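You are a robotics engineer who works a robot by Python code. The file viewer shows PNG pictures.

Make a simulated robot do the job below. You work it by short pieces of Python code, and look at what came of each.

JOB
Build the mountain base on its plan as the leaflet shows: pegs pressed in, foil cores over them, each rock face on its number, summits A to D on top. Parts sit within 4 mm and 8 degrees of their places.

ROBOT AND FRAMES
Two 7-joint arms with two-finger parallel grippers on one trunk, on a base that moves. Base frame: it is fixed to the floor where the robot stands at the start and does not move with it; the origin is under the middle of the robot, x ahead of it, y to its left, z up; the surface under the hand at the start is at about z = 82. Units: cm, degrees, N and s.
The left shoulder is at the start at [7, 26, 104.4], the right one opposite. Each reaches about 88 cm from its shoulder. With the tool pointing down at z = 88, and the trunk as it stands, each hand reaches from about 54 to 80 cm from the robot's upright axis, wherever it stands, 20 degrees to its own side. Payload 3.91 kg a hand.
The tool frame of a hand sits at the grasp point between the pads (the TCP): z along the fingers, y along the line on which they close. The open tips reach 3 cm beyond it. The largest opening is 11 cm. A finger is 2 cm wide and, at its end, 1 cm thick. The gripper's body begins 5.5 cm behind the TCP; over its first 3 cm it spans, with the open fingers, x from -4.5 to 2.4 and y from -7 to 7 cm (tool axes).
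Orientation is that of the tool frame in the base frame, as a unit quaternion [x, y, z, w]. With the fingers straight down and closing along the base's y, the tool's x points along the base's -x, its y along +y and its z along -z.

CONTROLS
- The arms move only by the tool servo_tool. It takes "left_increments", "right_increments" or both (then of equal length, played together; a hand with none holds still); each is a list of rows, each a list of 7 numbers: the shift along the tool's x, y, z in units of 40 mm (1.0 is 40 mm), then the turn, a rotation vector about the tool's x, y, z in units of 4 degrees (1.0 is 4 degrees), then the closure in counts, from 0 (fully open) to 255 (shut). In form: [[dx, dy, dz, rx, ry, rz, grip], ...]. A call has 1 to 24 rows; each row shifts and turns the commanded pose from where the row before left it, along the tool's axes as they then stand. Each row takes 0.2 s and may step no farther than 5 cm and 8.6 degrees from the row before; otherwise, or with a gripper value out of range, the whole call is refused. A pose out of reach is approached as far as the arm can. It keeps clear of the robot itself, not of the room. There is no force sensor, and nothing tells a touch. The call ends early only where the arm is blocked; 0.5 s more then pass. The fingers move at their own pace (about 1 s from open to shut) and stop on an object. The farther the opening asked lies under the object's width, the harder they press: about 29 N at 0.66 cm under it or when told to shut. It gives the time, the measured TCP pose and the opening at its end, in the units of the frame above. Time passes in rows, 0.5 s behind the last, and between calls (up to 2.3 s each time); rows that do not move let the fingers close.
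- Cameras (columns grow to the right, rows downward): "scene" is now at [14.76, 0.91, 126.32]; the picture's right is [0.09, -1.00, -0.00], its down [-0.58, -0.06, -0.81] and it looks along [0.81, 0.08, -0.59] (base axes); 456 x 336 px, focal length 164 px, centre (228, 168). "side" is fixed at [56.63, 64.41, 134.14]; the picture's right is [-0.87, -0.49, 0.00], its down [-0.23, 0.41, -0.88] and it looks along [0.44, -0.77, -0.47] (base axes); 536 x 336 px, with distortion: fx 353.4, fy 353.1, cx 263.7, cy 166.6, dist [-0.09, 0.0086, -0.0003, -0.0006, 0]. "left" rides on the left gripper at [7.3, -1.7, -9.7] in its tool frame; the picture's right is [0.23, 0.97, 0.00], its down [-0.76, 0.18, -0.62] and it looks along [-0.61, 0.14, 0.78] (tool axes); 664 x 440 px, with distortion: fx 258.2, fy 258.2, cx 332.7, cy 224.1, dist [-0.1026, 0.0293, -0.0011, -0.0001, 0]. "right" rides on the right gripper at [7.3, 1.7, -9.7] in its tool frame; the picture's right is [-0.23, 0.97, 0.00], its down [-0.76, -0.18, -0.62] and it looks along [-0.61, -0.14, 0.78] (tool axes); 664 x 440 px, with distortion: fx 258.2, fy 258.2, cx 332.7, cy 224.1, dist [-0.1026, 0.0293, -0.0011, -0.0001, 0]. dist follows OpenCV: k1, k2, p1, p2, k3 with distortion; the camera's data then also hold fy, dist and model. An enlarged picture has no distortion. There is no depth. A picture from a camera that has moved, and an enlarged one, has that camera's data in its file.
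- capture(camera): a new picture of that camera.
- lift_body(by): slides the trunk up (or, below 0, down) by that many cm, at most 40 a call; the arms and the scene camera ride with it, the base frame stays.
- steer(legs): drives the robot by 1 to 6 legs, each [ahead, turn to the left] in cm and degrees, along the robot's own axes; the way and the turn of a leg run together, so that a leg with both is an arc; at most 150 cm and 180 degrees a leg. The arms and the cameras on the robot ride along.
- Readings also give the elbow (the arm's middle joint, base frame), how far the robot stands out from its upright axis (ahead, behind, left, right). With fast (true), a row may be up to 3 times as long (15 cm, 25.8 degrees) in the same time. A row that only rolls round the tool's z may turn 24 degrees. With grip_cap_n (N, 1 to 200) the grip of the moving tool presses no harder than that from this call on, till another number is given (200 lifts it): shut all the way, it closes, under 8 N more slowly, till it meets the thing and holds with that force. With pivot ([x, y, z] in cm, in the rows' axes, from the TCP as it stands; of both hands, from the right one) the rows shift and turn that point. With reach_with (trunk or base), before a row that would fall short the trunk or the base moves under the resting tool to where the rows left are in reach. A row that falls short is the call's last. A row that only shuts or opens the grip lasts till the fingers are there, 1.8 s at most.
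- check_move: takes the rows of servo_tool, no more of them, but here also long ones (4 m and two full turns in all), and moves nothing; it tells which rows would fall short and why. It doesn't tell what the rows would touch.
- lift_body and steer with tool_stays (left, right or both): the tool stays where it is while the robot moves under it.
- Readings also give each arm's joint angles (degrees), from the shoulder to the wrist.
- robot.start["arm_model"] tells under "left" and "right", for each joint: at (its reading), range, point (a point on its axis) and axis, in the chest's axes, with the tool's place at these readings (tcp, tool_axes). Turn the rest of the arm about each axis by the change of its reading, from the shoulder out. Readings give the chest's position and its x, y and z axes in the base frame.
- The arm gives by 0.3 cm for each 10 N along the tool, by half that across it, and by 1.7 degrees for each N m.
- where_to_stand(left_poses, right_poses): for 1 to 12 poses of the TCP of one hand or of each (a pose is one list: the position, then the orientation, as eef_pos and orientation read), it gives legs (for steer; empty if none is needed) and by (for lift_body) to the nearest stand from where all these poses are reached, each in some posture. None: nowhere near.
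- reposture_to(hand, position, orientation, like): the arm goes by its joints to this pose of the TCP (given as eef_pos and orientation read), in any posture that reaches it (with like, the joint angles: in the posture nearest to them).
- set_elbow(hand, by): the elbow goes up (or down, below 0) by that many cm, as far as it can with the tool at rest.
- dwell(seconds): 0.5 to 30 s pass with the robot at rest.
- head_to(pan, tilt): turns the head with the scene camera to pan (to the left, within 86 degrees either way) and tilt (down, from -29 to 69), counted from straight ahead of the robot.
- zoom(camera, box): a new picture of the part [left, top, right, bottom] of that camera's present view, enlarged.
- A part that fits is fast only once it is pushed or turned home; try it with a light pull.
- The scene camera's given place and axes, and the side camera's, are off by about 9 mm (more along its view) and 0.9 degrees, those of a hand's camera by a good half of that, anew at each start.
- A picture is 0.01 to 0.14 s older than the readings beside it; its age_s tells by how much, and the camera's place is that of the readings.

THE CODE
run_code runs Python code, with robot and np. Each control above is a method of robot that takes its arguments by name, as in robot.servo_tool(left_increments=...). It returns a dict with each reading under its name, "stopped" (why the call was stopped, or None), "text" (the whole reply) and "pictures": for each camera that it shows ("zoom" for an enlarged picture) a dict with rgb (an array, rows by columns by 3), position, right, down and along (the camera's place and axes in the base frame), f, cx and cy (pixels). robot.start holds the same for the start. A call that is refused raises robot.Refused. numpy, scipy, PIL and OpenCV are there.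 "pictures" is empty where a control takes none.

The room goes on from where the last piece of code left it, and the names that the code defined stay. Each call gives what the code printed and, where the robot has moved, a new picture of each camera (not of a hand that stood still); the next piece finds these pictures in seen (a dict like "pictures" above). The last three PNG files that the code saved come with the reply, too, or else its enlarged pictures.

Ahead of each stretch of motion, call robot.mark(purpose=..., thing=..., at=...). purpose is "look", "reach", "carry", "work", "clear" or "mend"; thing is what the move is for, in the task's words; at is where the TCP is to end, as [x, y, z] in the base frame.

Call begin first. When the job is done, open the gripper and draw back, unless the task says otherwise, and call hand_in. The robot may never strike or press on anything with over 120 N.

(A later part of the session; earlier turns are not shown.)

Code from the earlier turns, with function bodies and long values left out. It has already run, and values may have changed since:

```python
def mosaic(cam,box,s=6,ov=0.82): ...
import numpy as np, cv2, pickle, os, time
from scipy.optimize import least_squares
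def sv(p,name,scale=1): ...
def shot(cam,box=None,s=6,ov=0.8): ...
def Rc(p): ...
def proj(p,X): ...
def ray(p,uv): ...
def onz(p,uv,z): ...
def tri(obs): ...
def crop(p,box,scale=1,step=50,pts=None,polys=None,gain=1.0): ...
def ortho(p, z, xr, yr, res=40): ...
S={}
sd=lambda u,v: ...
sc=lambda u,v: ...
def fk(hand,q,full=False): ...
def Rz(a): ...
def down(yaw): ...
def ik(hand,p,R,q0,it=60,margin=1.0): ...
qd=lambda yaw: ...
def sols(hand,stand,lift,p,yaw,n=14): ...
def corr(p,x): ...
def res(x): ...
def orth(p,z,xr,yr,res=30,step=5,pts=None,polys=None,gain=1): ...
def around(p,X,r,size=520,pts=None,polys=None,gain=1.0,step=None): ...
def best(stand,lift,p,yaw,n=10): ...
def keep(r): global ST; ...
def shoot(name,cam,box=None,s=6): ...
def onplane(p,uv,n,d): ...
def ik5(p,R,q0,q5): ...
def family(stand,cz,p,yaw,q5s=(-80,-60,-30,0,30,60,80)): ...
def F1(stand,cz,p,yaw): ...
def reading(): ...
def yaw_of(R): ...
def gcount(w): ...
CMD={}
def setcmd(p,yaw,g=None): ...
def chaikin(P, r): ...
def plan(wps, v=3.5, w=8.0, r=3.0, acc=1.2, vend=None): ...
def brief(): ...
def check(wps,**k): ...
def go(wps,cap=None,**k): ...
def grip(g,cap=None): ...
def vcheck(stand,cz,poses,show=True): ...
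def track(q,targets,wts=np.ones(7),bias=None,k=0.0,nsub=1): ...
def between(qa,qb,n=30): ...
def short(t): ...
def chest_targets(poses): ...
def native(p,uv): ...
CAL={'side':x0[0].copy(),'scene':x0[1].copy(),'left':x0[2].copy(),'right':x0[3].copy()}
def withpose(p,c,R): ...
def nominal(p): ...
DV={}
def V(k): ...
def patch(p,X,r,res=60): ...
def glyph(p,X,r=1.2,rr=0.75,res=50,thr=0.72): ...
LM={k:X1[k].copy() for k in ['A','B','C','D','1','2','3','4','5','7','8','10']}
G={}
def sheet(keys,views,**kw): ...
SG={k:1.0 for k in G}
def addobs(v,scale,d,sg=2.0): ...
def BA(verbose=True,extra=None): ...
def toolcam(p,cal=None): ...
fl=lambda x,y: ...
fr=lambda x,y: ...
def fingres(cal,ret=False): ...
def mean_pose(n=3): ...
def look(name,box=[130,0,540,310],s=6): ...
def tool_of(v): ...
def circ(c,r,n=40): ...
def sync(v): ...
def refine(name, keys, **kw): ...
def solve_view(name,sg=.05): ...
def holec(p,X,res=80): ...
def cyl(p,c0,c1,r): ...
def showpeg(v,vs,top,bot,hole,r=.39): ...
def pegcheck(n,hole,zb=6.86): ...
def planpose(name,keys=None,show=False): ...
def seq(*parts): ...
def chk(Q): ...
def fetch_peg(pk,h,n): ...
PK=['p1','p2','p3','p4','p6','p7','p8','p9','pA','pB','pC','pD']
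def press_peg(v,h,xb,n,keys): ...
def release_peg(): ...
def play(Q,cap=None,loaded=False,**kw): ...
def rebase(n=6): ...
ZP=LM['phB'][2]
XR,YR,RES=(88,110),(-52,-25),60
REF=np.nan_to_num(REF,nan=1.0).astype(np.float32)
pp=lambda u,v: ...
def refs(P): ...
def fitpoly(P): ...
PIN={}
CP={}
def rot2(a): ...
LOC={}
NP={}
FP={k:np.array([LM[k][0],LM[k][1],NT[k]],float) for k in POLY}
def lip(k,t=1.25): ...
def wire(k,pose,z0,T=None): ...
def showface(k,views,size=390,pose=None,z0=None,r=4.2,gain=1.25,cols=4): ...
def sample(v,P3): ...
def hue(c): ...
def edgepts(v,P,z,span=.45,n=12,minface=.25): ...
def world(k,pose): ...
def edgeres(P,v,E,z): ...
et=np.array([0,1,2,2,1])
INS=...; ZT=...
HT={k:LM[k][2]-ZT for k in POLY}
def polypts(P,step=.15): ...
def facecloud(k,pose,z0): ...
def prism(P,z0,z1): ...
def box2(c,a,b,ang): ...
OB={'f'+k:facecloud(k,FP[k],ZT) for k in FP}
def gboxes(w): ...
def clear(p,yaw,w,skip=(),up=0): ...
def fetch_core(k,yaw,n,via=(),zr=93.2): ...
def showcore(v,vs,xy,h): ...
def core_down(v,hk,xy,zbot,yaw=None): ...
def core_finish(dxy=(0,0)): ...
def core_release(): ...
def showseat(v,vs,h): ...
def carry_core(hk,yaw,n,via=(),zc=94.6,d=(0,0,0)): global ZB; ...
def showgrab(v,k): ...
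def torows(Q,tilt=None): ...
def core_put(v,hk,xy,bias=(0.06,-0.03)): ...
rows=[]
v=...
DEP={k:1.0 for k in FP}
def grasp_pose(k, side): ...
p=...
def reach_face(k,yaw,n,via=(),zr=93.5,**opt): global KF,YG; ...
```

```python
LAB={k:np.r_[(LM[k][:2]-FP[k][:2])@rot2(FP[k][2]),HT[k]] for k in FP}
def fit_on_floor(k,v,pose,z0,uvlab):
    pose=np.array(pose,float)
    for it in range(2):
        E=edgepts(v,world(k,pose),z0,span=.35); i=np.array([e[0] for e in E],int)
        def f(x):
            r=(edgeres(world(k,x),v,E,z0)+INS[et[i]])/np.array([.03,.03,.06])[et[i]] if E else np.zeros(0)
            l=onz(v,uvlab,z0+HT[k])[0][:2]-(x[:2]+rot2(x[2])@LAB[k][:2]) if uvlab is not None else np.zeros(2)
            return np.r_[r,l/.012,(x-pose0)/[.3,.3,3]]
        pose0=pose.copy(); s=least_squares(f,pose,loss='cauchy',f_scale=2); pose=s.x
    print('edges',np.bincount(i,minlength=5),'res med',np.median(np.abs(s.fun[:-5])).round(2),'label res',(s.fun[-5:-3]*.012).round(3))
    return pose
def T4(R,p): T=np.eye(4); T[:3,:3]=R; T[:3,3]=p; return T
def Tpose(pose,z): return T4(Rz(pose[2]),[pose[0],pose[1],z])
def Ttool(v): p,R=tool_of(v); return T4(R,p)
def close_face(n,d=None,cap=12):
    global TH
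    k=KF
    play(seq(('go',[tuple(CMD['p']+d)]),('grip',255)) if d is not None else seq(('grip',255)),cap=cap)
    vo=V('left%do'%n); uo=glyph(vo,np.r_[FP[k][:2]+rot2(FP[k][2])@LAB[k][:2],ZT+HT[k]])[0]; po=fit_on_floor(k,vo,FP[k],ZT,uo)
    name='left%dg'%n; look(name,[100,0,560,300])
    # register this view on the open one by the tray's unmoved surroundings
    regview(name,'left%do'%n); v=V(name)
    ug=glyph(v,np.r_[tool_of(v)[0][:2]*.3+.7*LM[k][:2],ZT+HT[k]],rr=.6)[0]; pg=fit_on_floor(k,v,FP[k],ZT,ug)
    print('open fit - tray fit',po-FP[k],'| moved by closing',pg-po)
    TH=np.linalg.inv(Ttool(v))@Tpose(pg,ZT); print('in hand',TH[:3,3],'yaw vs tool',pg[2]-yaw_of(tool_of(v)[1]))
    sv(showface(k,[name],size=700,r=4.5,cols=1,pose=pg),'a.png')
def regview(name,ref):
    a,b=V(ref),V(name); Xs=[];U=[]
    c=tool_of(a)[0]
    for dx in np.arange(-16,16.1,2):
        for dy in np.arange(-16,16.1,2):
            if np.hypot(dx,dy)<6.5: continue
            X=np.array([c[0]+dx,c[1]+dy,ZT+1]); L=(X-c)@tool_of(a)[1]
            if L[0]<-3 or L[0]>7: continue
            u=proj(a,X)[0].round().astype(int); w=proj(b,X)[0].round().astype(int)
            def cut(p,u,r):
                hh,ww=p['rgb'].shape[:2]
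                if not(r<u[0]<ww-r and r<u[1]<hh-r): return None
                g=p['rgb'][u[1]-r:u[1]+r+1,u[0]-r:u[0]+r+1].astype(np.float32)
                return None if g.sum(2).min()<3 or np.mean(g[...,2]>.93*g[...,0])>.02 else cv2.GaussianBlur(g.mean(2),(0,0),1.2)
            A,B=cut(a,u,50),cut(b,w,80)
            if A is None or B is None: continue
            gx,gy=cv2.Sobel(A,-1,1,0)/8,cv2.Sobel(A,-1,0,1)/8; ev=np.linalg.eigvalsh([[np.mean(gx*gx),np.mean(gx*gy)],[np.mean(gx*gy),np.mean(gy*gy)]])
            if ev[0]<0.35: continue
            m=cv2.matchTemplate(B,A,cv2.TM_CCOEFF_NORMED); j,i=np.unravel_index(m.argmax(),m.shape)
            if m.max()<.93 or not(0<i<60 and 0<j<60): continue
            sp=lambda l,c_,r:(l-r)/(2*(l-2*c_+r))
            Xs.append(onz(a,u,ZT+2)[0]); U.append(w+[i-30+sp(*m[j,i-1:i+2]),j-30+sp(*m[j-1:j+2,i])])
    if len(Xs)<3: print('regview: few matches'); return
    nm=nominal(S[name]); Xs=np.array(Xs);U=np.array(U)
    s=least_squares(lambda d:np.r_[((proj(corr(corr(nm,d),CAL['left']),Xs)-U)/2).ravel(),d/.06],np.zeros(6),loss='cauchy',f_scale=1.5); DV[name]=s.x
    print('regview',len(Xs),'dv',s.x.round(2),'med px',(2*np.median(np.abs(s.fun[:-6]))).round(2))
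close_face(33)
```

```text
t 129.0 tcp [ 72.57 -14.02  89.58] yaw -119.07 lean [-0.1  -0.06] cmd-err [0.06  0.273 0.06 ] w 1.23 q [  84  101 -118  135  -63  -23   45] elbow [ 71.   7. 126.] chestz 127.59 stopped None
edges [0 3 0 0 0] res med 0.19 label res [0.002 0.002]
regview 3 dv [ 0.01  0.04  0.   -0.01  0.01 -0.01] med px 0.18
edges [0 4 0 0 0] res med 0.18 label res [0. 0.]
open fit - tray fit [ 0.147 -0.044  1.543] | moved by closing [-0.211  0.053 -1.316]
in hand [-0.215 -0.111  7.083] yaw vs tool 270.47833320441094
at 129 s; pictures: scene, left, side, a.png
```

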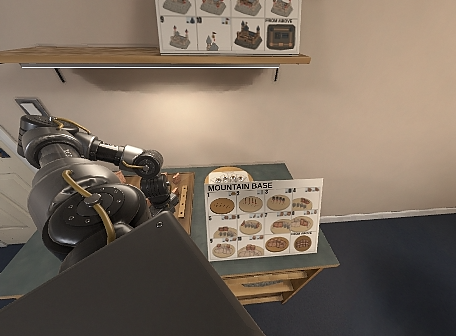

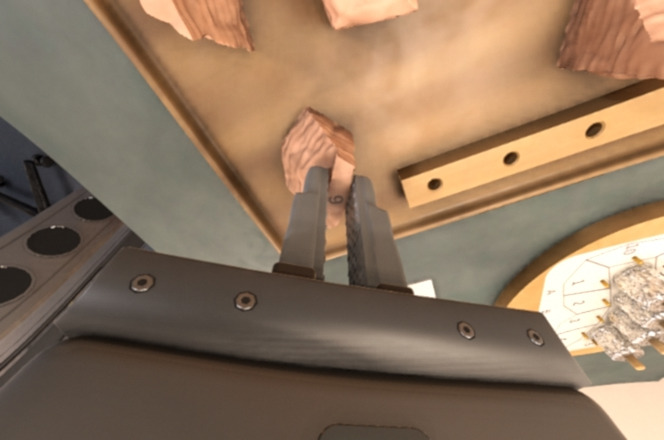

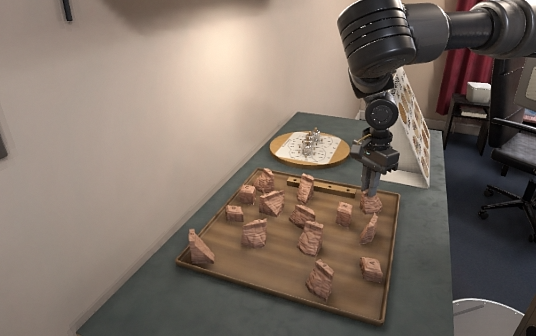

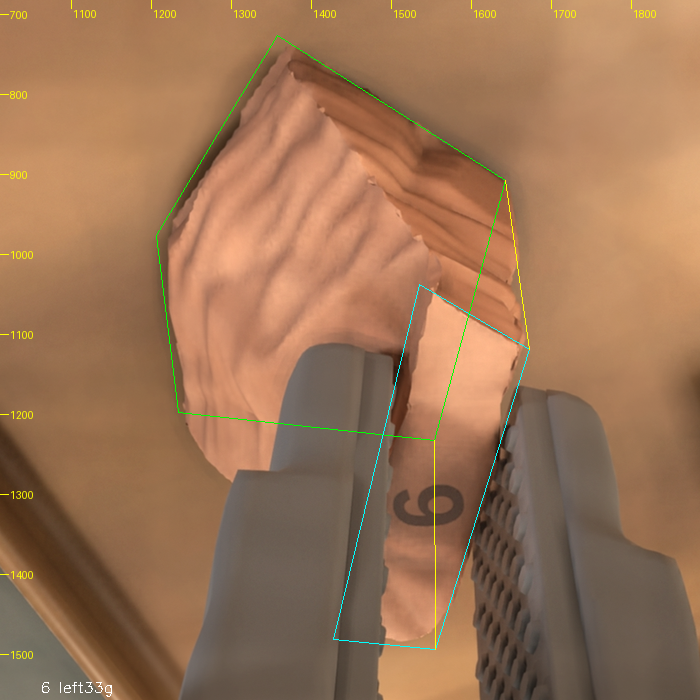

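```python
def edgepts(v,P,z,span=.45,n=12,minface=.25):
    out=[]; c=P.mean(0); off=np.arange(-span,span,.01)
    if (np.r_[c,z]-v['position'])@v['along']<5: return out
    for i in range(len(P)):
        a,b=P[i],P[(i+1)%len(P)]; d=(b-a)/np.linalg.norm(b-a); nn=np.array([-d[1],d[0]]); nn*=np.sign(nn@(a-c))
        w=v['position']-np.r_[(a+b)/2,z]
        if nn@w[:2]/np.linalg.norm(w)<minface*.5: continue
        for t in np.linspace(.08,.92,n):
            q=a+(b-a)*t+np.linspace(-.1,.1,7)[:,None,None]*d+off[None,:,None]*nn
            col=sample(v,np.concatenate([q,np.full(q.shape[:2]+(1,),z)],2)).mean(0)
            if col[:,0].min()<25 or (col[:,0]-col[:,2]).min()<12: continue
            h=hue(col); hi,ho=np.median(h[:15]),np.median(h[-15:])
            if not(hi<.4 and ho<.7 and ho-hi>.06): continue
            cs=np.cumsum(h-(hi+ho)/2); j=int(np.argmin(cs))
            if j<8 or j>len(off)-8: continue
            out.append((i,proj(v,np.r_[a+(b-a)*t+nn*(off[j]+.005),z])[0]))
    return out
def darkness(im,res):
    g=im[...,0].astype(np.float32); bg=cv2.morphologyEx(g,cv2.MORPH_CLOSE,cv2.getStructuringElement(cv2.MORPH_ELLIPSE,(int(.3*res)|1,)*2))
    return np.clip(1-g/np.maximum(bg,1),0,.5)
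def lpatch(v,T,c,r,res=60):
    n=int(2*r*res)|1; g=(np.arange(n)-(n-1)/2)/res; A,B=np.meshgrid(-g,-g,indexing='ij')
    L=np.stack([c[0]+A,c[1]+B,np.full(A.shape,c[2])],-1); return sample(v,L@T[:3,:3].T+T[:3,3])
LT={}
def make_label(k,vn,r=.62):
    v=V(vn); X=onz(v,G[k,vn],LM[k][2])[0]; T=Tpose(FP[k],ZT); c=np.r_[(X[:2]-FP[k][:2])@rot2(FP[k][2]),HT[k]]
    d=darkness(lpatch(v,T,c,1.0),60); n,lab,st,cen=cv2.connectedComponentsWithStats((d>.25).astype(np.uint8)); m=np.zeros(d.shape,np.uint8)
    for i in range(1,n):
        if st[i,4]>60 and np.hypot(*(cen[i]-60))<(.55 if k in 'ABCD' else .33)*60: m|=(lab==i).astype(np.uint8)
    R_=int(r*60); cut=lambda a:a[60-R_:61+R_,60-R_:61+R_]
    LT[k]=(cut(d),cut(cv2.dilate(m,np.ones((9,9)))).astype(np.float32))
def find_label(k,v,T,rng_=.45):
    t,m=LT[k]; r=(len(t)-1)/120; d=darkness(lpatch(v,T,LAB[k],r+rng_+.3),60)[18:-18,18:-18]
    mm=cv2.matchTemplate(d,t,cv2.TM_CCOEFF_NORMED,mask=m); mm=np.nan_to_num(mm,nan=0,posinf=0,neginf=0); j,i=np.unravel_index(mm.argmax(),mm.shape); c=(len(mm)-1)/2
    if not(0<i<len(mm)-1 and 0<j<len(mm)-1): return None,0
    sp=lambda l,c_,r:(l-r)/(2*(l-2*c_+r))
    L=LAB[k]+[-(j-c+sp(*mm[j-1:j+2,i]))/60,-(i-c+sp(*mm[j,i-1:i+2]))/60,0]
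    return proj(v,T[:3,:3]@L+T[:3,3])[0],mm.max()
for k,vn in {'6':'left19g','7':'left3','8':'left1','9':'left3','10':'left0','1':'left4b','2':'left6','3':'left6','4':'left5','5':'left4'}.items(): make_label(k,vn)
def measure_grip(n):
    global TH
    k=KF; vo=V('left%do'%n); v=V('left%dg'%n); T=Tpose(FP[k],ZT)
    uo,q1=find_label(k,vo,T); po=fit_on_floor(k,vo,FP[k],ZT,uo); ug,q2=find_label(k,v,T); pg=fit_on_floor(k,v,FP[k],ZT,ug)
    print('ncc %.2f %.2f'%(q1,q2),'open fit - tray fit',po-FP[k],'| moved by closing',pg-po)
    TH=np.linalg.inv(Ttool(v))@Tpose(pg,ZT); print('in hand',TH[:3,3],'yaw vs tool',(pg[2]-yaw_of(tool_of(v)[1]))%360)
    return pg
pg=measure_grip(33)
sv(np.hstack([cv2.resize((LT[k][0]*(.3+.7*LT[k][1])*500).astype(np.uint8),(100,100)) for k in LT]),'b.png')
```

```text
edges [ 0 12  0  0  0] res med 0.37 label res [-0.002 -0.002]
edges [ 0 12  0  0  0] res med 0.44 label res [-0.002 -0.001]
ncc 0.99 0.98 open fit - tray fit [-0.     0.001 -0.208] | moved by closing [-0.063  0.011  0.408]
in hand [-0.211 -0.111  7.083] yaw vs tool 270.45125770992956
at 129 s; pictures: b.png
```

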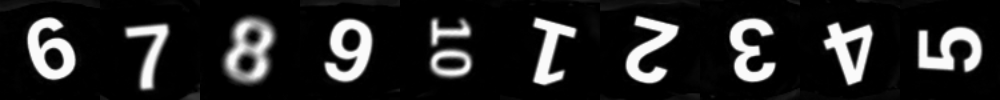

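```python
def place_target(k,dz=0,off=(0,0),TH_=None):
    T=Tpose(np.r_[PIN[k]+rot2(NP[k])@np.array(off,float),NP[k]],ZP+dz)@np.linalg.inv(TH if TH_ is None else TH_)
    return T[:3,3],yaw_of(T[:3,:3])
def near(y,ref): return y+360*round((ref-y)/360)
def wire_T(k,T):
    w=lambda P,z:np.c_[P,np.full(len(P),z)]@T[:3,:3].T+T[:3,3]
    B=w(LOC[k],0); U=w(lip(k),HT[k])
    return [np.vstack([B,B[:1]]),np.vstack([U,U[:1]]),np.array([B[0],U[0]]),np.array([B[1],U[1]])]
def showheld(k,n,T,size=760,r=4.6):
    W=wire_T(k,T); c=W[0][:5].mean(0)*.65+W[1][:4].mean(0)*.35; out=[]
    for vn,rr in (('left%d'%n,r),('side%d'%n,r+.6)):
        v=V(vn); pl=[(proj(v,w),cc) for w,cc in zip(W,[(0,255,0),(0,255,255),(255,255,0),(255,255,0)])]
        pl+=[(proj(v,circ(T[:3,3],.2)),(255,0,0)),(proj(v,circ(np.r_[PIN[k],ZP+.75],.2)),(0,0,255))]
        out.append(around(v,c,rr,size,polys=pl,gain=1.15))
    return np.hstack(out)
p=CMD['p']; t,y=place_target('6',0,(0.45,0)); y=near(y,-282); print(t,y)
robot.mark(purpose='carry',thing='rock face 6',at=[float(x) for x in place_target('6')[0]])
Q=chk(seq(('go',[(p[0],p[1],92.3,-125),(82,-21.5,96.5,-175),(t[0],t[1],97.2,y)],dict(r=2,w=8.5,acc=1.5))))
play(Q)
look('left34',[100,0,560,300]); shoot('side34','side',[265,95,345,165]); v=planpose('left34',PK)
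T=Ttool(v)@TH; uv,q=find_label('6',v,T); print(q,uv-proj(v,T[:3,:3]@LAB['6']+T[:3,3])[0])
sv(showheld('6',34,T),'a.png')
```

```text
[102.309 -44.5    90.876] -282.4600320584754
21 rows ok
t 133.9 tcp [102.31 -44.33  97.24] yaw 77.18 lean [0.11 0.23] cmd-err [0.001 0.17  0.04 ] w 1.23 q [  98   40 -126   55  -68   22 -129] elbow [ 85. -29. 130.] chestz 127.74 stopped None
left34 dv [ 0.05  0.03  0.02 -0.01  0.01  0.  ] res {'p1': 0.3, 'p2': 0.1, 'p3': 0.4, 'p4': 0.5, 'p9': 0.7, 'pA': 0.6, 'pB': 0.4, 'pC': 0.2, 'pD': 0.3}
0.9697071 [ 0.096 -0.4  ]
at 134 s; pictures: scene, left, side, a.png
```

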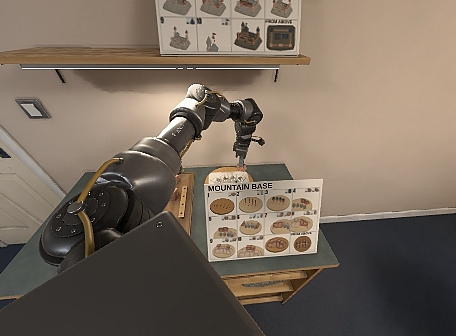

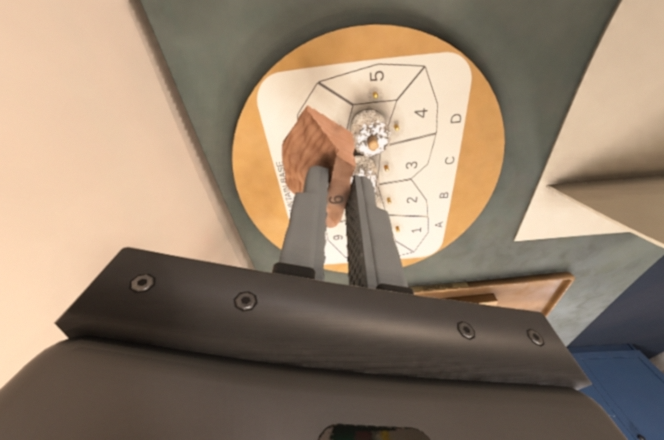

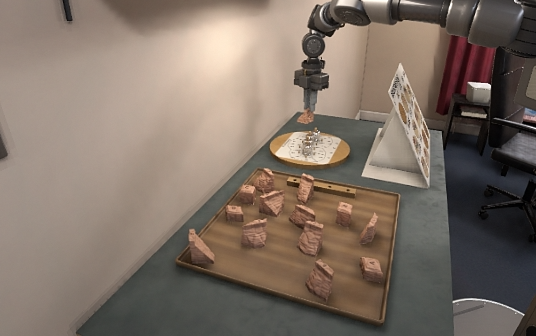

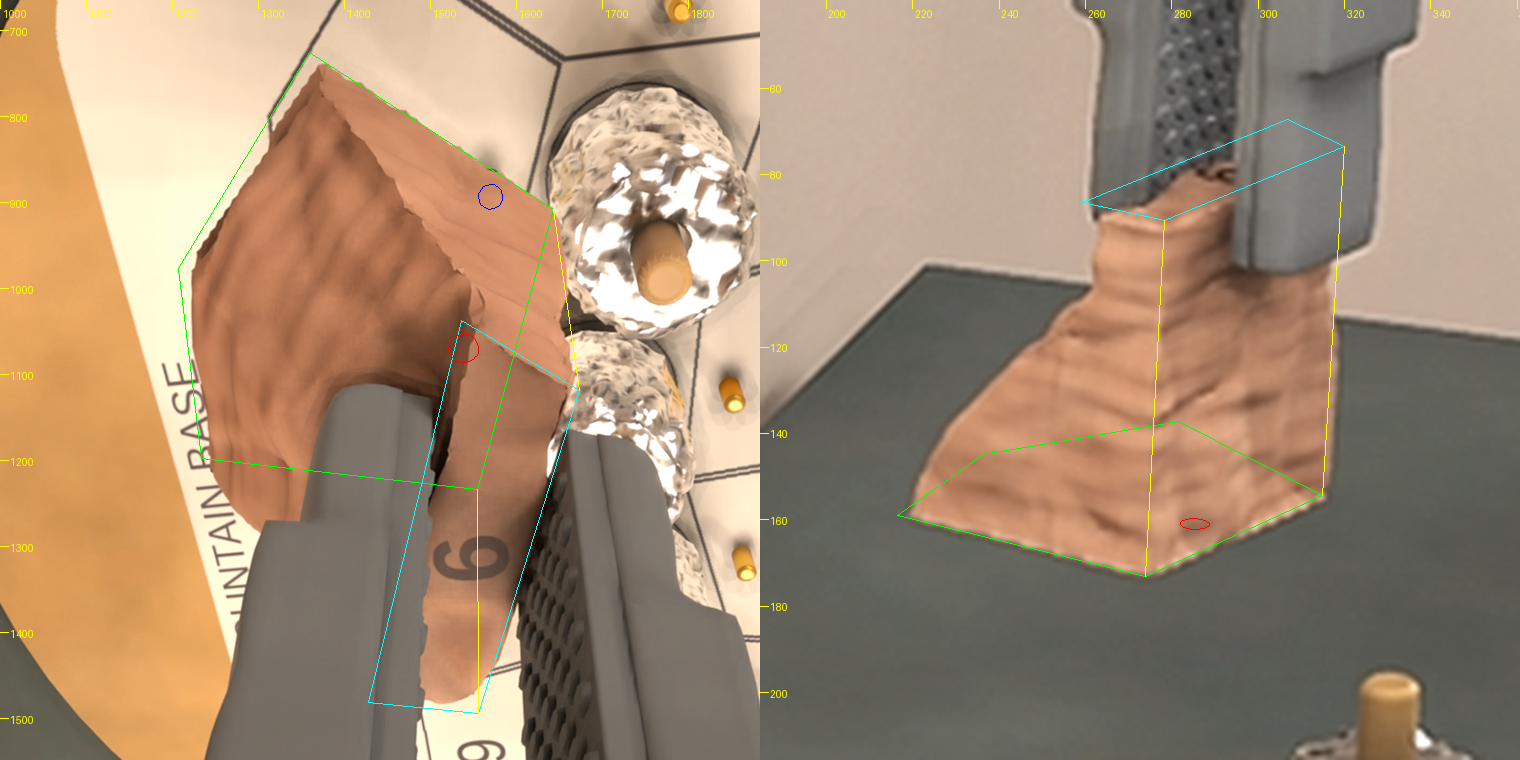

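```python
def faceerr(k,v):
    T=Ttool(v)@TH; e=np.r_[T[:2,3]-PIN[k],T[2,3]-ZP]; ya=np.degrees(np.arctan2(T[1,0],T[0,0])); dy=(ya-NP[k]+180)%360-180
    uv,q=find_label(k,v,T); sl=None if uv is None else (uv-proj(v,T[:3,:3]@LAB[k]+T[:3,3])[0]).round(1)
    print('hole-pin',e,'local',(e[:2]@rot2(NP[k])).round(2),'yaw %.2f'%dy,'lean',np.degrees(T[:2,2]).round(2),'label px',sl,'ncc %.2f'%q); return T,e,dy
def held_look(k,n,keys=None,size=760):
    look('left%d'%n,[100,0,560,300]); shoot('side%d'%n,'side',[265,105,355,170]); v=planpose('left%d'%n,keys or PK)
    T,e,dy=faceerr(k,v); sv(showheld(k,n,T,size),'a.png'); return v,e,dy
def rel_to(k,v,steps,**opt):
    # steps: (height, offset in the face's own axes) as wanted for the held face; moves are made relative to what view v measured
    pt,Rt=tool_of(v); y0=near(yaw_of(Rt),CMD['yaw']); W=[]
    for dz,off in steps:
        t,y=place_target(k,dz,off); lean=Rt@TH[:3,3]-down(y0)@TH[:3,3]
        W.append(tuple(CMD['p']+(t-pt)-lean*[1,1,0])+(CMD['yaw']+near(y,y0)-y0,))
    return seq(('go',W,opt))
play(chk(rel_to('6',v,[(2.2,(0.4,0)),(1.5,(0,0)),(1.15,(0,0))],v=1.5,acc=0.6,vend=0.3,r=0.3)))
v,e,dy=held_look('6',35)
```

```text
Traceback (most recent call last):
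  File "code76", line 16, in <module>
    play(chk(rel_to('6',v,[(2.2,(0.4,0)),(1.5,(0,0)),(1.15,(0,0))],v=1.5,acc=0.6,vend=0.3,r=0.3)))
             ~~~~~~^^^^^^^^^^^^^^^^^^^^^^^^^^^^^^^^^^^^^^^^^^^^^^^^^^^^^^^^^^^^^^^^^^^^^^^^^^^^^
TypeError: rel_to() got multiple values for argument 'v'
at 134 s; pictures: none, as the robot has not moved
```

```python
def rel_to(k,view,steps,**opt):
    pt,Rt=tool_of(view); y0=near(yaw_of(Rt),CMD['yaw']); W=[]
    for dz,off in steps:
        t,y=place_target(k,dz,off); lean=Rt@TH[:3,3]-down(y0)@TH[:3,3]
        W.append(tuple(CMD['p']+(t-pt)-lean*[1,1,0])+(CMD['yaw']+near(y,y0)-y0,))
    return seq(('go',W,opt))
Q=rel_to('6',v,[(2.2,(0.4,0)),(1.5,(0,0)),(1.15,(0,0))],v=1.5,acc=0.6,vend=0.3,r=0.3); print(Q)
play(chk(Q))
v,e,dy=held_look('6',35)
```

```text
[[ 102.306  -44.528   96.671 -282.408  255.   ]
 [ 102.302  -44.584   95.614 -282.305  255.   ]
 [ 102.296  -44.654   94.292 -282.176  255.   ]
 [ 102.231  -44.705   92.977 -282.058  255.   ]
 [ 101.907  -44.639   92.258 -282.054  255.   ]
 [ 101.899  -44.637   91.994 -282.054  255.   ]]
6 rows ok
t 135.7 tcp [101.9  -44.64  92.16] yaw 77.91 lean [ 0.23 -0.11] cmd-err [ 0.001 -0.003  0.166] w 1.23 q [  92   39 -125   53  -63   20 -127] elbow [ 84. -30. 127.] chestz 127.74 stopped None
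left35 dv [ 0.03 -0.02  0.04  0.03 -0.    0.02] res {'p1': 0.6, 'p2': 0.3, 'p3': 0.1, 'p4': 0.7, 'p9': 0.7, 'pA': 0.5, 'pB': 0.4, 'pC': 0.3, 'pD': 0.6}
hole-pin [ 0.059 -0.208  1.234] local [ 0.1  -0.19] yaw 0.30 lean [-0.33  0.22] label px [ 0.  -0.4] ncc 0.97
at 136 s; pictures: scene, left, side, a.png
```

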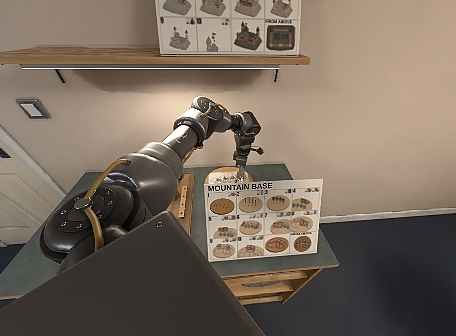

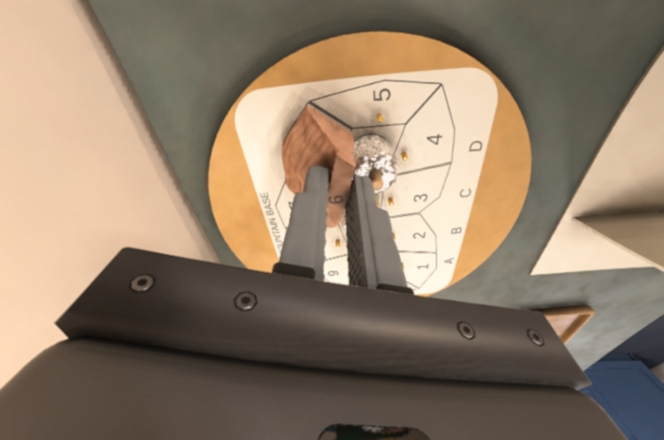

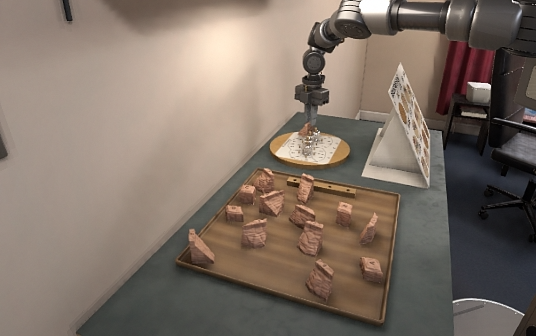

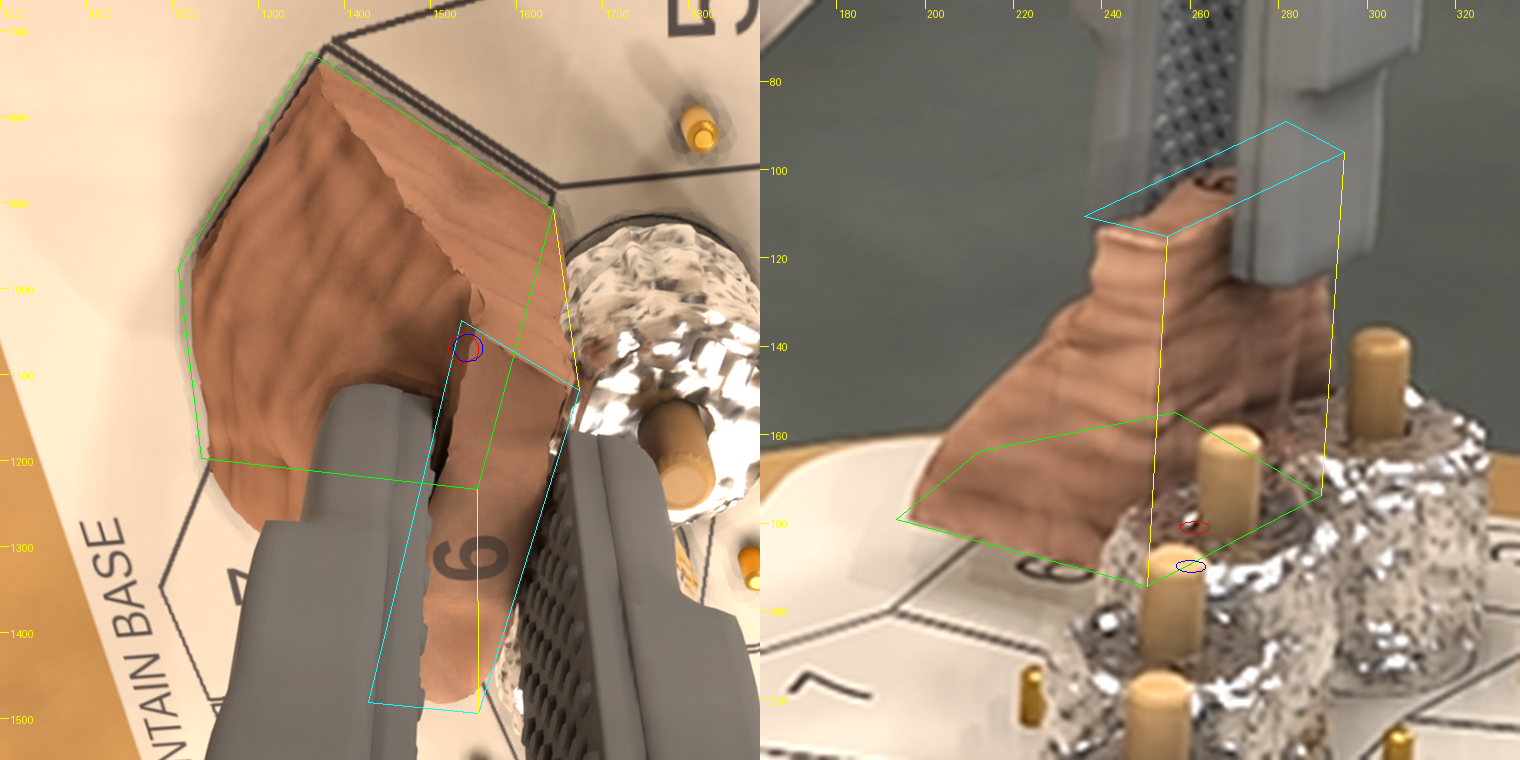

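```python
play(rel_to('6',v,[(0.9,(0,0))],v=0.3,acc=0.2))
v,e,dy=held_look('6',36,size=500)
```

```text
t 137.1 tcp [101.78 -44.47  91.69] yaw 77.25 lean [ 0.14 -0.18] cmd-err [-0.057 -0.031  0.029] w 1.23 q [  92   39 -125   53  -62   20 -128] elbow [ 84. -30. 127.] chestz 127.74 stopped None
left36 dv [ 0.03 -0.01  0.05 -0.01  0.   -0.  ] res {'p1': 0.5, 'p2': 0.6, 'p3': 0.7, 'p4': 0.7, 'p7': 19.0, 'p9': 1.2, 'pA': 0.1, 'pB': 0.2, 'pC': 0.1, 'pD': 0.7}
hole-pin [-0.045 -0.041  0.834] local [-0.04 -0.05] yaw -0.33 lean [-0.16  0.2 ] label px [ 0.  -0.4] ncc 0.97
at 137 s; pictures: scene, left, side, a.png
```

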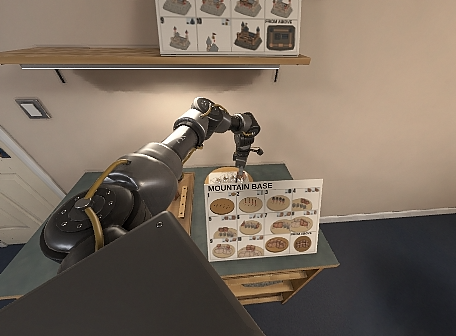

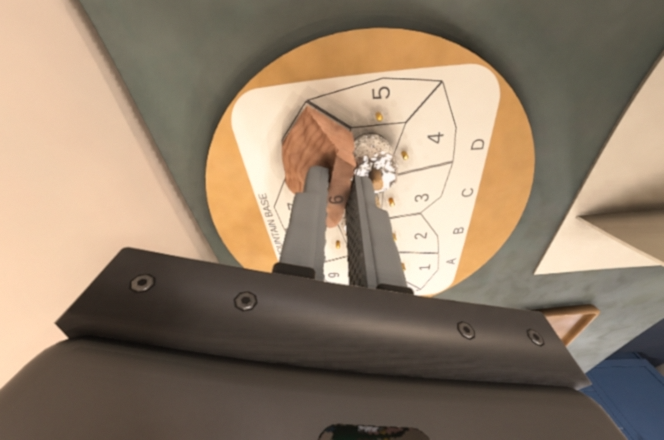

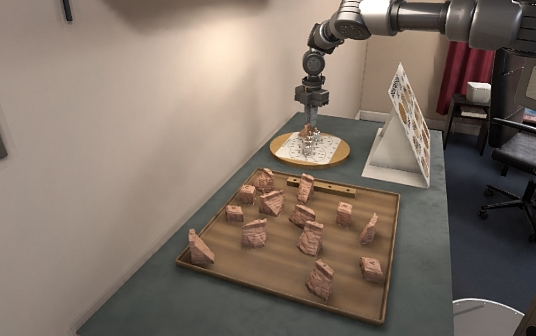

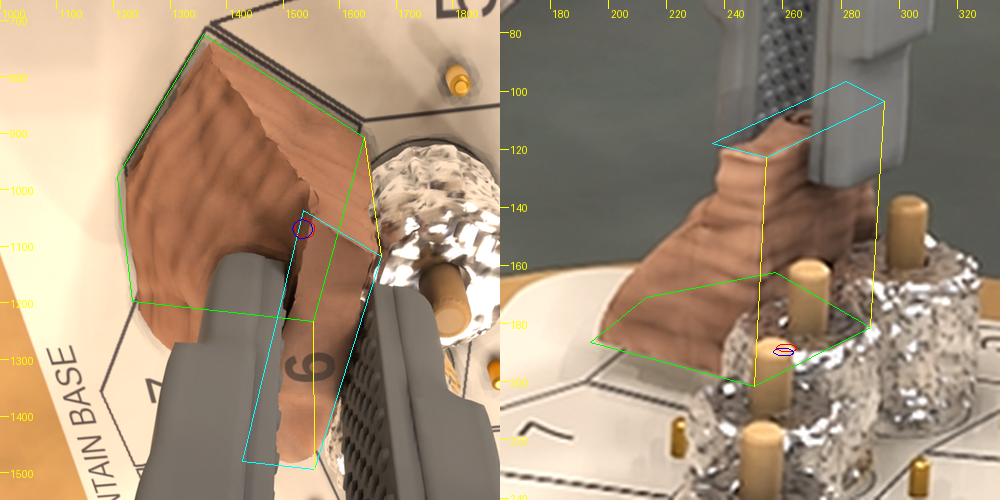

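```python
def planpose(name,keys=None,show=False):
    v=V(name)
    for k in (keys or PK):
        u=proj(v,LM[k])[0]; hh,ww=v['rgb'].shape[:2]
        if not(60<u[0]<ww-60 and 60<u[1]<hh-60): continue
        uv,im=holec(v,LM[k]) if k[:2]=='ph' else glyph(v,LM[k],r=1.3,rr=0.8,thr=0.78)
        if uv is None or np.linalg.norm(onz(v,uv,LM[k][2])[0]-LM[k])>0.3: continue
        G[k,name]=uv; SG[k,name]=1.0
    while True:
        ks=[k for k in LM if (k,name) in G]; nm=nominal(S[name]); UV=np.array([G[k,name] for k in ks]); X=np.array([LM[k] for k in ks])
        s=least_squares(lambda d:np.r_[((proj(corr(corr(nm,d),CAL['left']),X)-UV)/1.0).ravel(),d/.06],np.zeros(6),loss='cauchy',f_scale=1.5); DV[name]=s.x
        e=np.linalg.norm(proj(V(name),X)-UV,axis=1)
        if e.max()<2.5 or len(ks)<3: break
        G.pop((ks[e.argmax()],name))
    print(name,'dv',s.x.round(2),''.join(k[1:]+' ' for k in ks),'max %.1f'%e.max()); return V(name)
play(rel_to('6',v,[(0.6,(0,0)),(-0.15,(0,0))],v=0.25,acc=0.15,r=0.05),loaded=True)
v,e,dy=held_look('6',37)
```

```text
t 138.5 tcp [101.88 -44.44  90.93] yaw 77.98 lean [0.41 0.04] cmd-err [-0.002 -0.031  0.253] w 1.23 q [  91   38 -125   52  -62   20 -127] elbow [ 84. -30. 126.] chestz 127.74 stopped None
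left37 dv [ 0.05  0.01  0.06  0.02 -0.01  0.02] 1 2 3 4 A B C D  max 0.3
hole-pin [ 0.033 -0.014  0.005] local [ 0.04 -0.01] yaw 0.40 lean [-0.44  0.17] label px [ 0.  -0.5] ncc 0.97
at 138 s; pictures: scene, left, side, a.png
```

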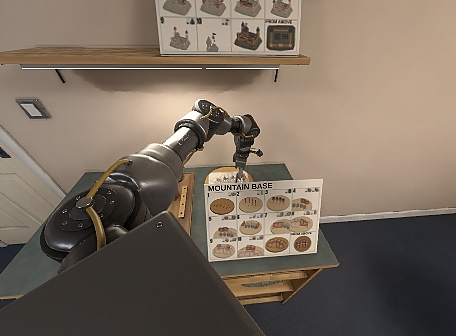

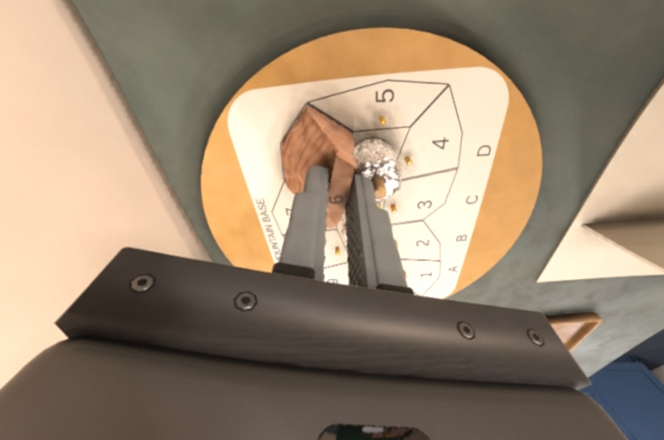

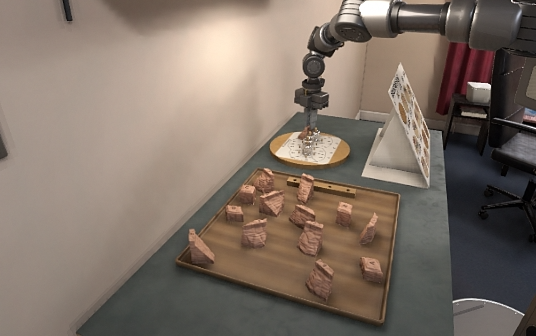

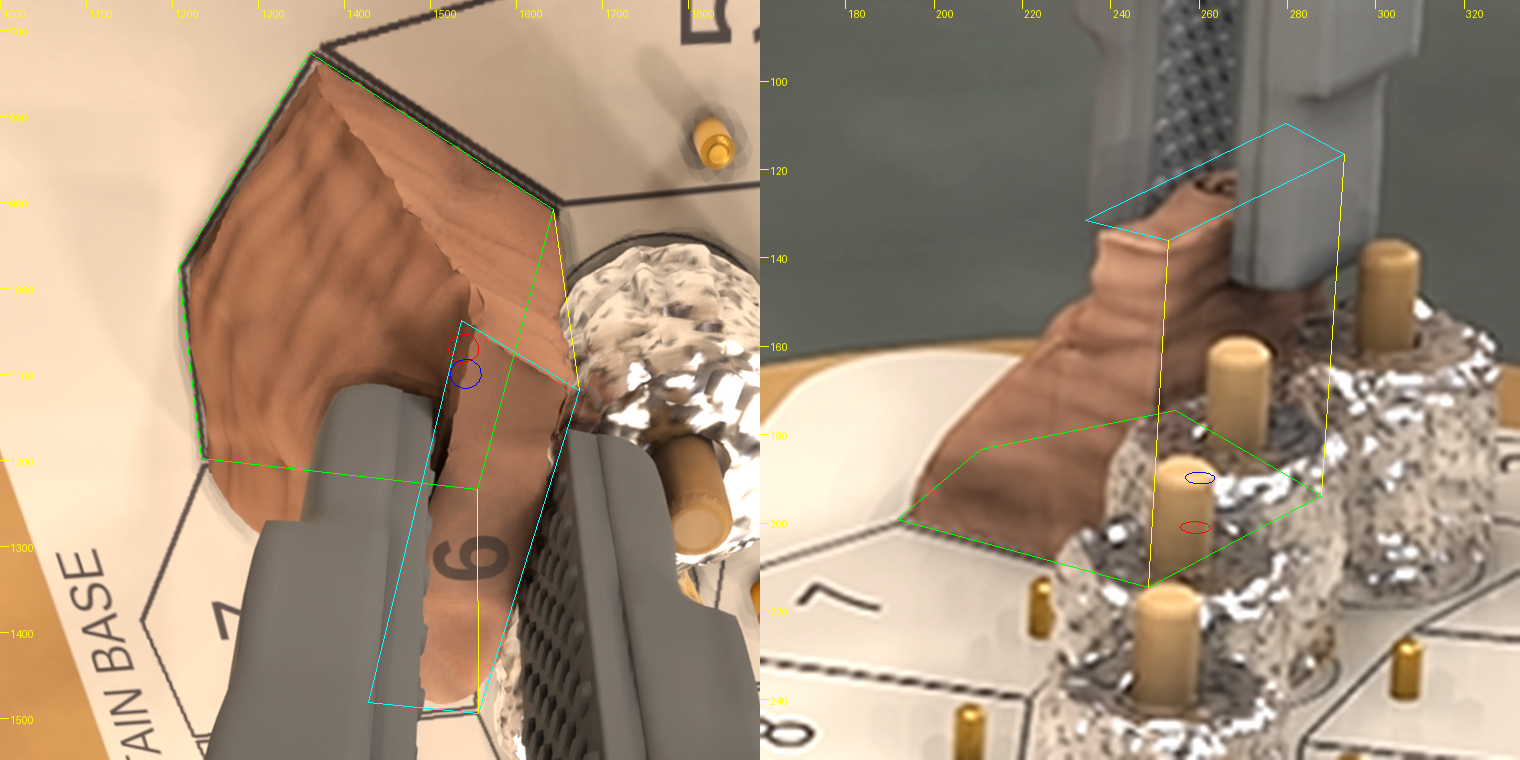

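```python
PLACED={}
def release_face(k,n,zup=None,extra=0.47,out=0.05,size=600):
    p=CMD['p']; w=ST['left_gripper_width']; o=rot2(NP[k])@[out,0]; up=max(0,reading()[0][2]-p[2])*.7; zup=zup or max(ZP+HT[k]+4.6,94.2)
    robot.mark(purpose='clear',thing='rock face '+k,at=[float(p[0]),float(p[1]),float(zup)])
    g=gcount(w+extra)
    play(seq(('go',[(p[0],p[1],p[2]+up)]),('grip',g),('go',[(p[0]+o[0],p[1]+o[1],p[2]+up+0.5),(p[0]+o[0],p[1]+o[1],p[2]+1.8),(p[0]+o[0],p[1]+o[1],zup,None,gcount(2.3))],dict(v=1.5,acc=0.5,r=0.1))))
    look('left%d'%n,[100,0,560,300]); shoot('side%d'%n,'side',[265,105,355,170]); v=planpose('left%d'%n)
    T=Tpose(np.r_[PIN[k],NP[k]],ZP); uv,q=find_label(k,v,T)
    if uv is not None: print('label off its place',(onz(v,uv,ZP+HT[k])[0]-(T[:3,:3]@LAB[k]+T[:3,3]))[:2],'ncc %.2f'%q)
    sv(showheld(k,n,T,size),'a.png'); OB['f'+k]=facecloud(k,np.r_[PIN[k],NP[k]],ZP); PLACED[k]=T
release_face('6',38)
```

```text
t 140.6 tcp [102.03 -44.42  94.18] yaw 77.98 lean [-0.16  0.02] cmd-err [ 0.099 -0.001 -0.02 ] w 2.22 q [  95   39 -125   54  -65   21 -128] elbow [ 84. -29. 128.] chestz 127.74 stopped None
left38 dv [ 0.03  0.05  0.04  0.01 -0.02  0.04] 1 2 3 4 9 A B C D  max 0.5
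label off its place [ 0.067 -0.037] ncc 0.98
at 141 s; pictures: scene, left, side, a.png
```

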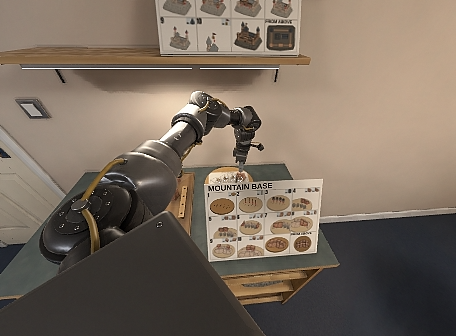

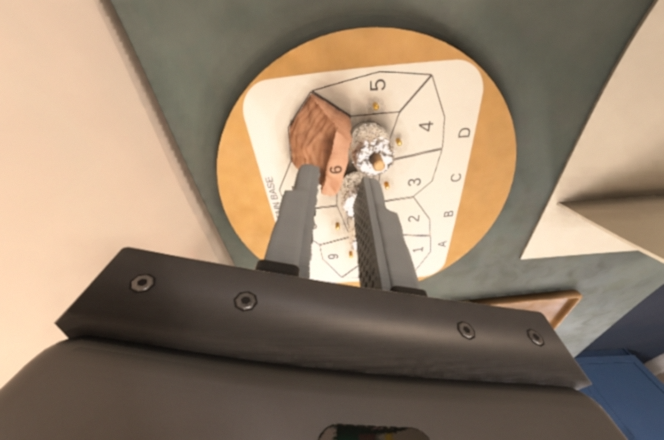

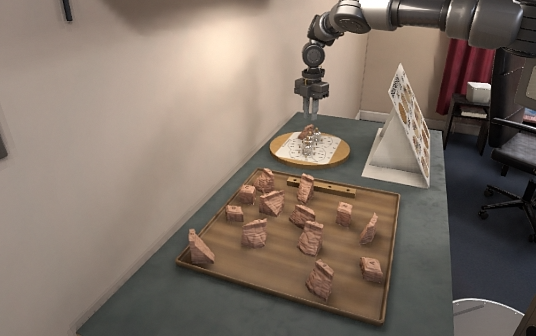

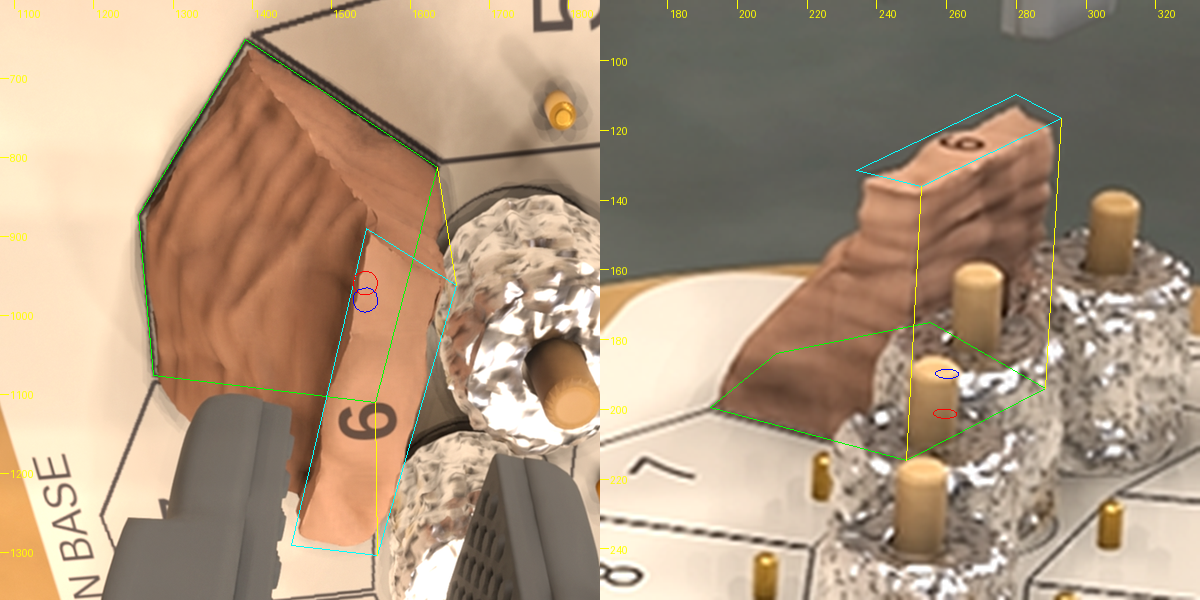

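```python
TXT={}
for nm_,(u,w) in {'tMO':(560,183),'tUN':(645,172),'tAIN':(755,157),'tBA':(855,143),'tSE':(925,136)}.items():
    LM[nm_]=np.array([XR[1]-w/RES,YR[1]-u/RES,ZP]); TXT[nm_]=(1-REF[w-36:w+37,u-40:u+41]).astype(np.float32)
def textpt(v,k):
    X=LM[k]; g=np.arange(-70,71)/RES; A,B=np.meshgrid(-g,-g,indexing='ij'); im=sample(v,np.stack([X[0]+A,X[1]+B,np.full(A.shape,ZP)],-1))
    d=darkness(im,RES)[70-36-18:70+37+18,70-40-18:70+41+18]; mm=cv2.matchTemplate(d,TXT[k],cv2.TM_CCOEFF_NORMED); j,i=np.unravel_index(mm.argmax(),mm.shape)
    if mm.max()<.85 or not(0<i<36 and 0<j<36): return None
    sp=lambda l,c_,r:(l-r)/(2*(l-2*c_+r))
    return proj(v,X+[-(j-18+sp(*mm[j-1:j+2,i]))/RES,-(i-18+sp(*mm[j,i-1:i+2]))/RES,0])[0]
_pp=planpose
def planpose(name,keys=None):
    v=V(name)
    for k in TXT:
        uv=textpt(v,k)
        if uv is not None: G[k,name]=uv; SG[k,name]=1.0
    return _pp(name,keys or [k for k in PK if k[1:] not in PLACED or k[1:] in 'ABCD'])
def close_face(n,d=None,cap=12):
    k=KF
    play(seq(('go',[tuple(CMD['p']+d)]),('grip',255)) if d is not None else seq(('grip',255)),cap=cap)
    name='left%dg'%n; look(name,[100,0,560,300])
    if d is None: regview(name,'left%do'%n)
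    pg=measure_grip(n); sv(showface(k,[name],size=600,r=4.5,cols=1,pose=pg),'a.png')
def reach_face(k,yaw,n,via=(),zr=93.5,**opt):
    global KF,YG
    p,y=grasp_pose(k,1); YG=y+180*round((yaw-y)/180); KF=k; rebase()
    robot.mark(purpose='reach',thing='rock face '+k,at=[float(x) for x in p])
    play(chk(seq(('go',list(via)+[(p[0],p[1],zr,YG,gcount(2.3)),tuple(p)],dict(r=1.2,vend=0.5,**opt)))))
    name='left%do'%n; v=look(name,[100,0,560,300]); uv,q=find_label(k,v,Tpose(FP[k],ZT)); G[k,name]=uv; SG[k,name]=1.0; v=solve_view(name)
    pt,Rt=tool_of(v); print('want-minus-tcp',p-pt,'tool axes',(p-pt)@Rt,'yaw',YG,yaw_of(Rt),'ncc',q)
    sv(showface(k,[name],size=600,r=4.5,cols=1),'a.png'); return p-pt
planpose('left38')
dd=reach_face('7',-184,39,via=[(96,-30,95,-258)],zr=94.2)
```

```text
left38 dv [ 0.03  0.05  0.03  0.02 -0.02  0.03] 1 2 3 4 9 A B C D AIN BA SE  max 0.5
20 rows ok
t 145.1 tcp [79.1   5.7  89.85] yaw 175.76 lean [-0.12 -0.11] cmd-err [ 0.15   0.043 -0.086] w 2.22 q [  82  120 -113  103  -60   -2  -67] elbow [ 60.  13. 128.] chestz 127.51 stopped None
left39o dv [ 0.04  0.11  0.01 -0.02  0.01  0.  ] res {'7': 0.7}
want-minus-tcp [-0.061 -0.023  0.025] tool axes [-0.059  0.028 -0.025] yaw -184.29963385324777 175.604519215172 ncc 0.9670712
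at 145 s; pictures: scene, left, side, a.png
```

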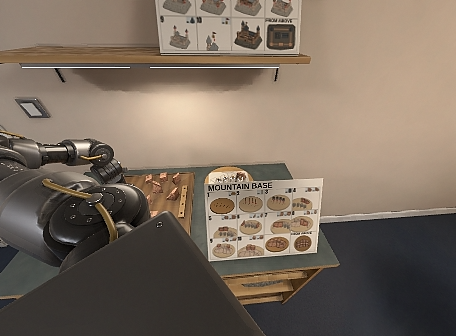

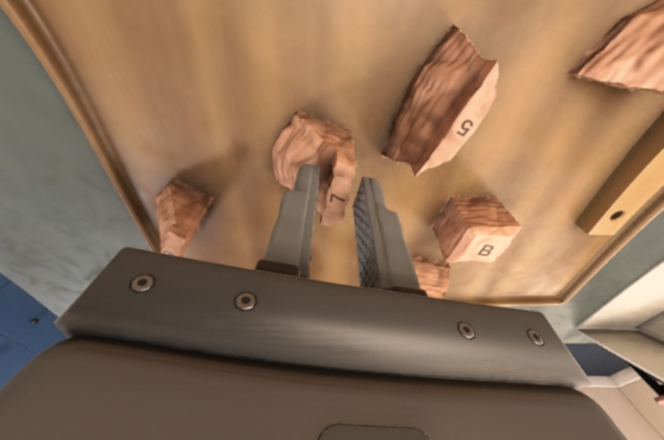

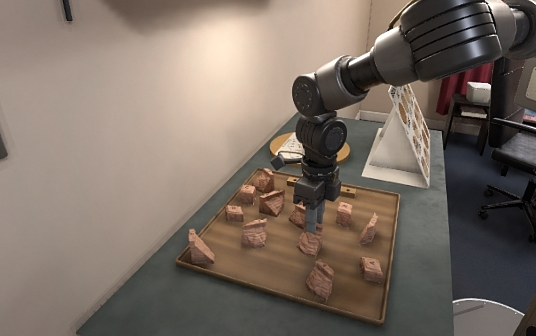

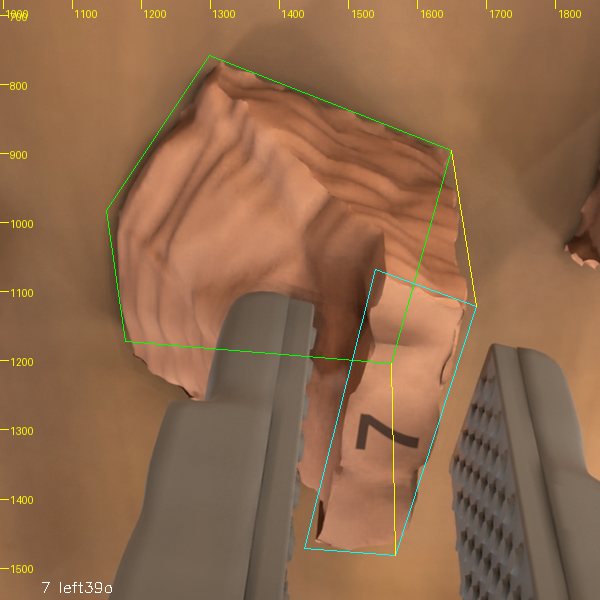

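```python
close_face(39)
```

```text
t 146.5 tcp [79.02  5.61 89.84] yaw 175.76 lean [-0.23  0.01] cmd-err [ 0.07  -0.047 -0.096] w 1.27 q [  82  120 -114  103  -60   -2  -67] elbow [ 60.  13. 129.] chestz 127.51 stopped None
regview 5 dv [-0.03  0.04 -0.04 -0.01 -0.01  0.01] med px 0.27
edges [ 0 12  0  0  0] res med 0.45 label res [ 0.021 -0.002]
edges [ 0 12  0  0  0] res med 0.48 label res [ 0.036 -0.002]
ncc 0.98 0.94 open fit - tray fit [-0.019  0.003  0.523] | moved by closing [ 0.009  0.089 -0.265]
in hand [-0.104 -0.125  7.32 ] yaw vs tool 270.3267844234776
at 146 s; pictures: scene, left, side, a.png
```

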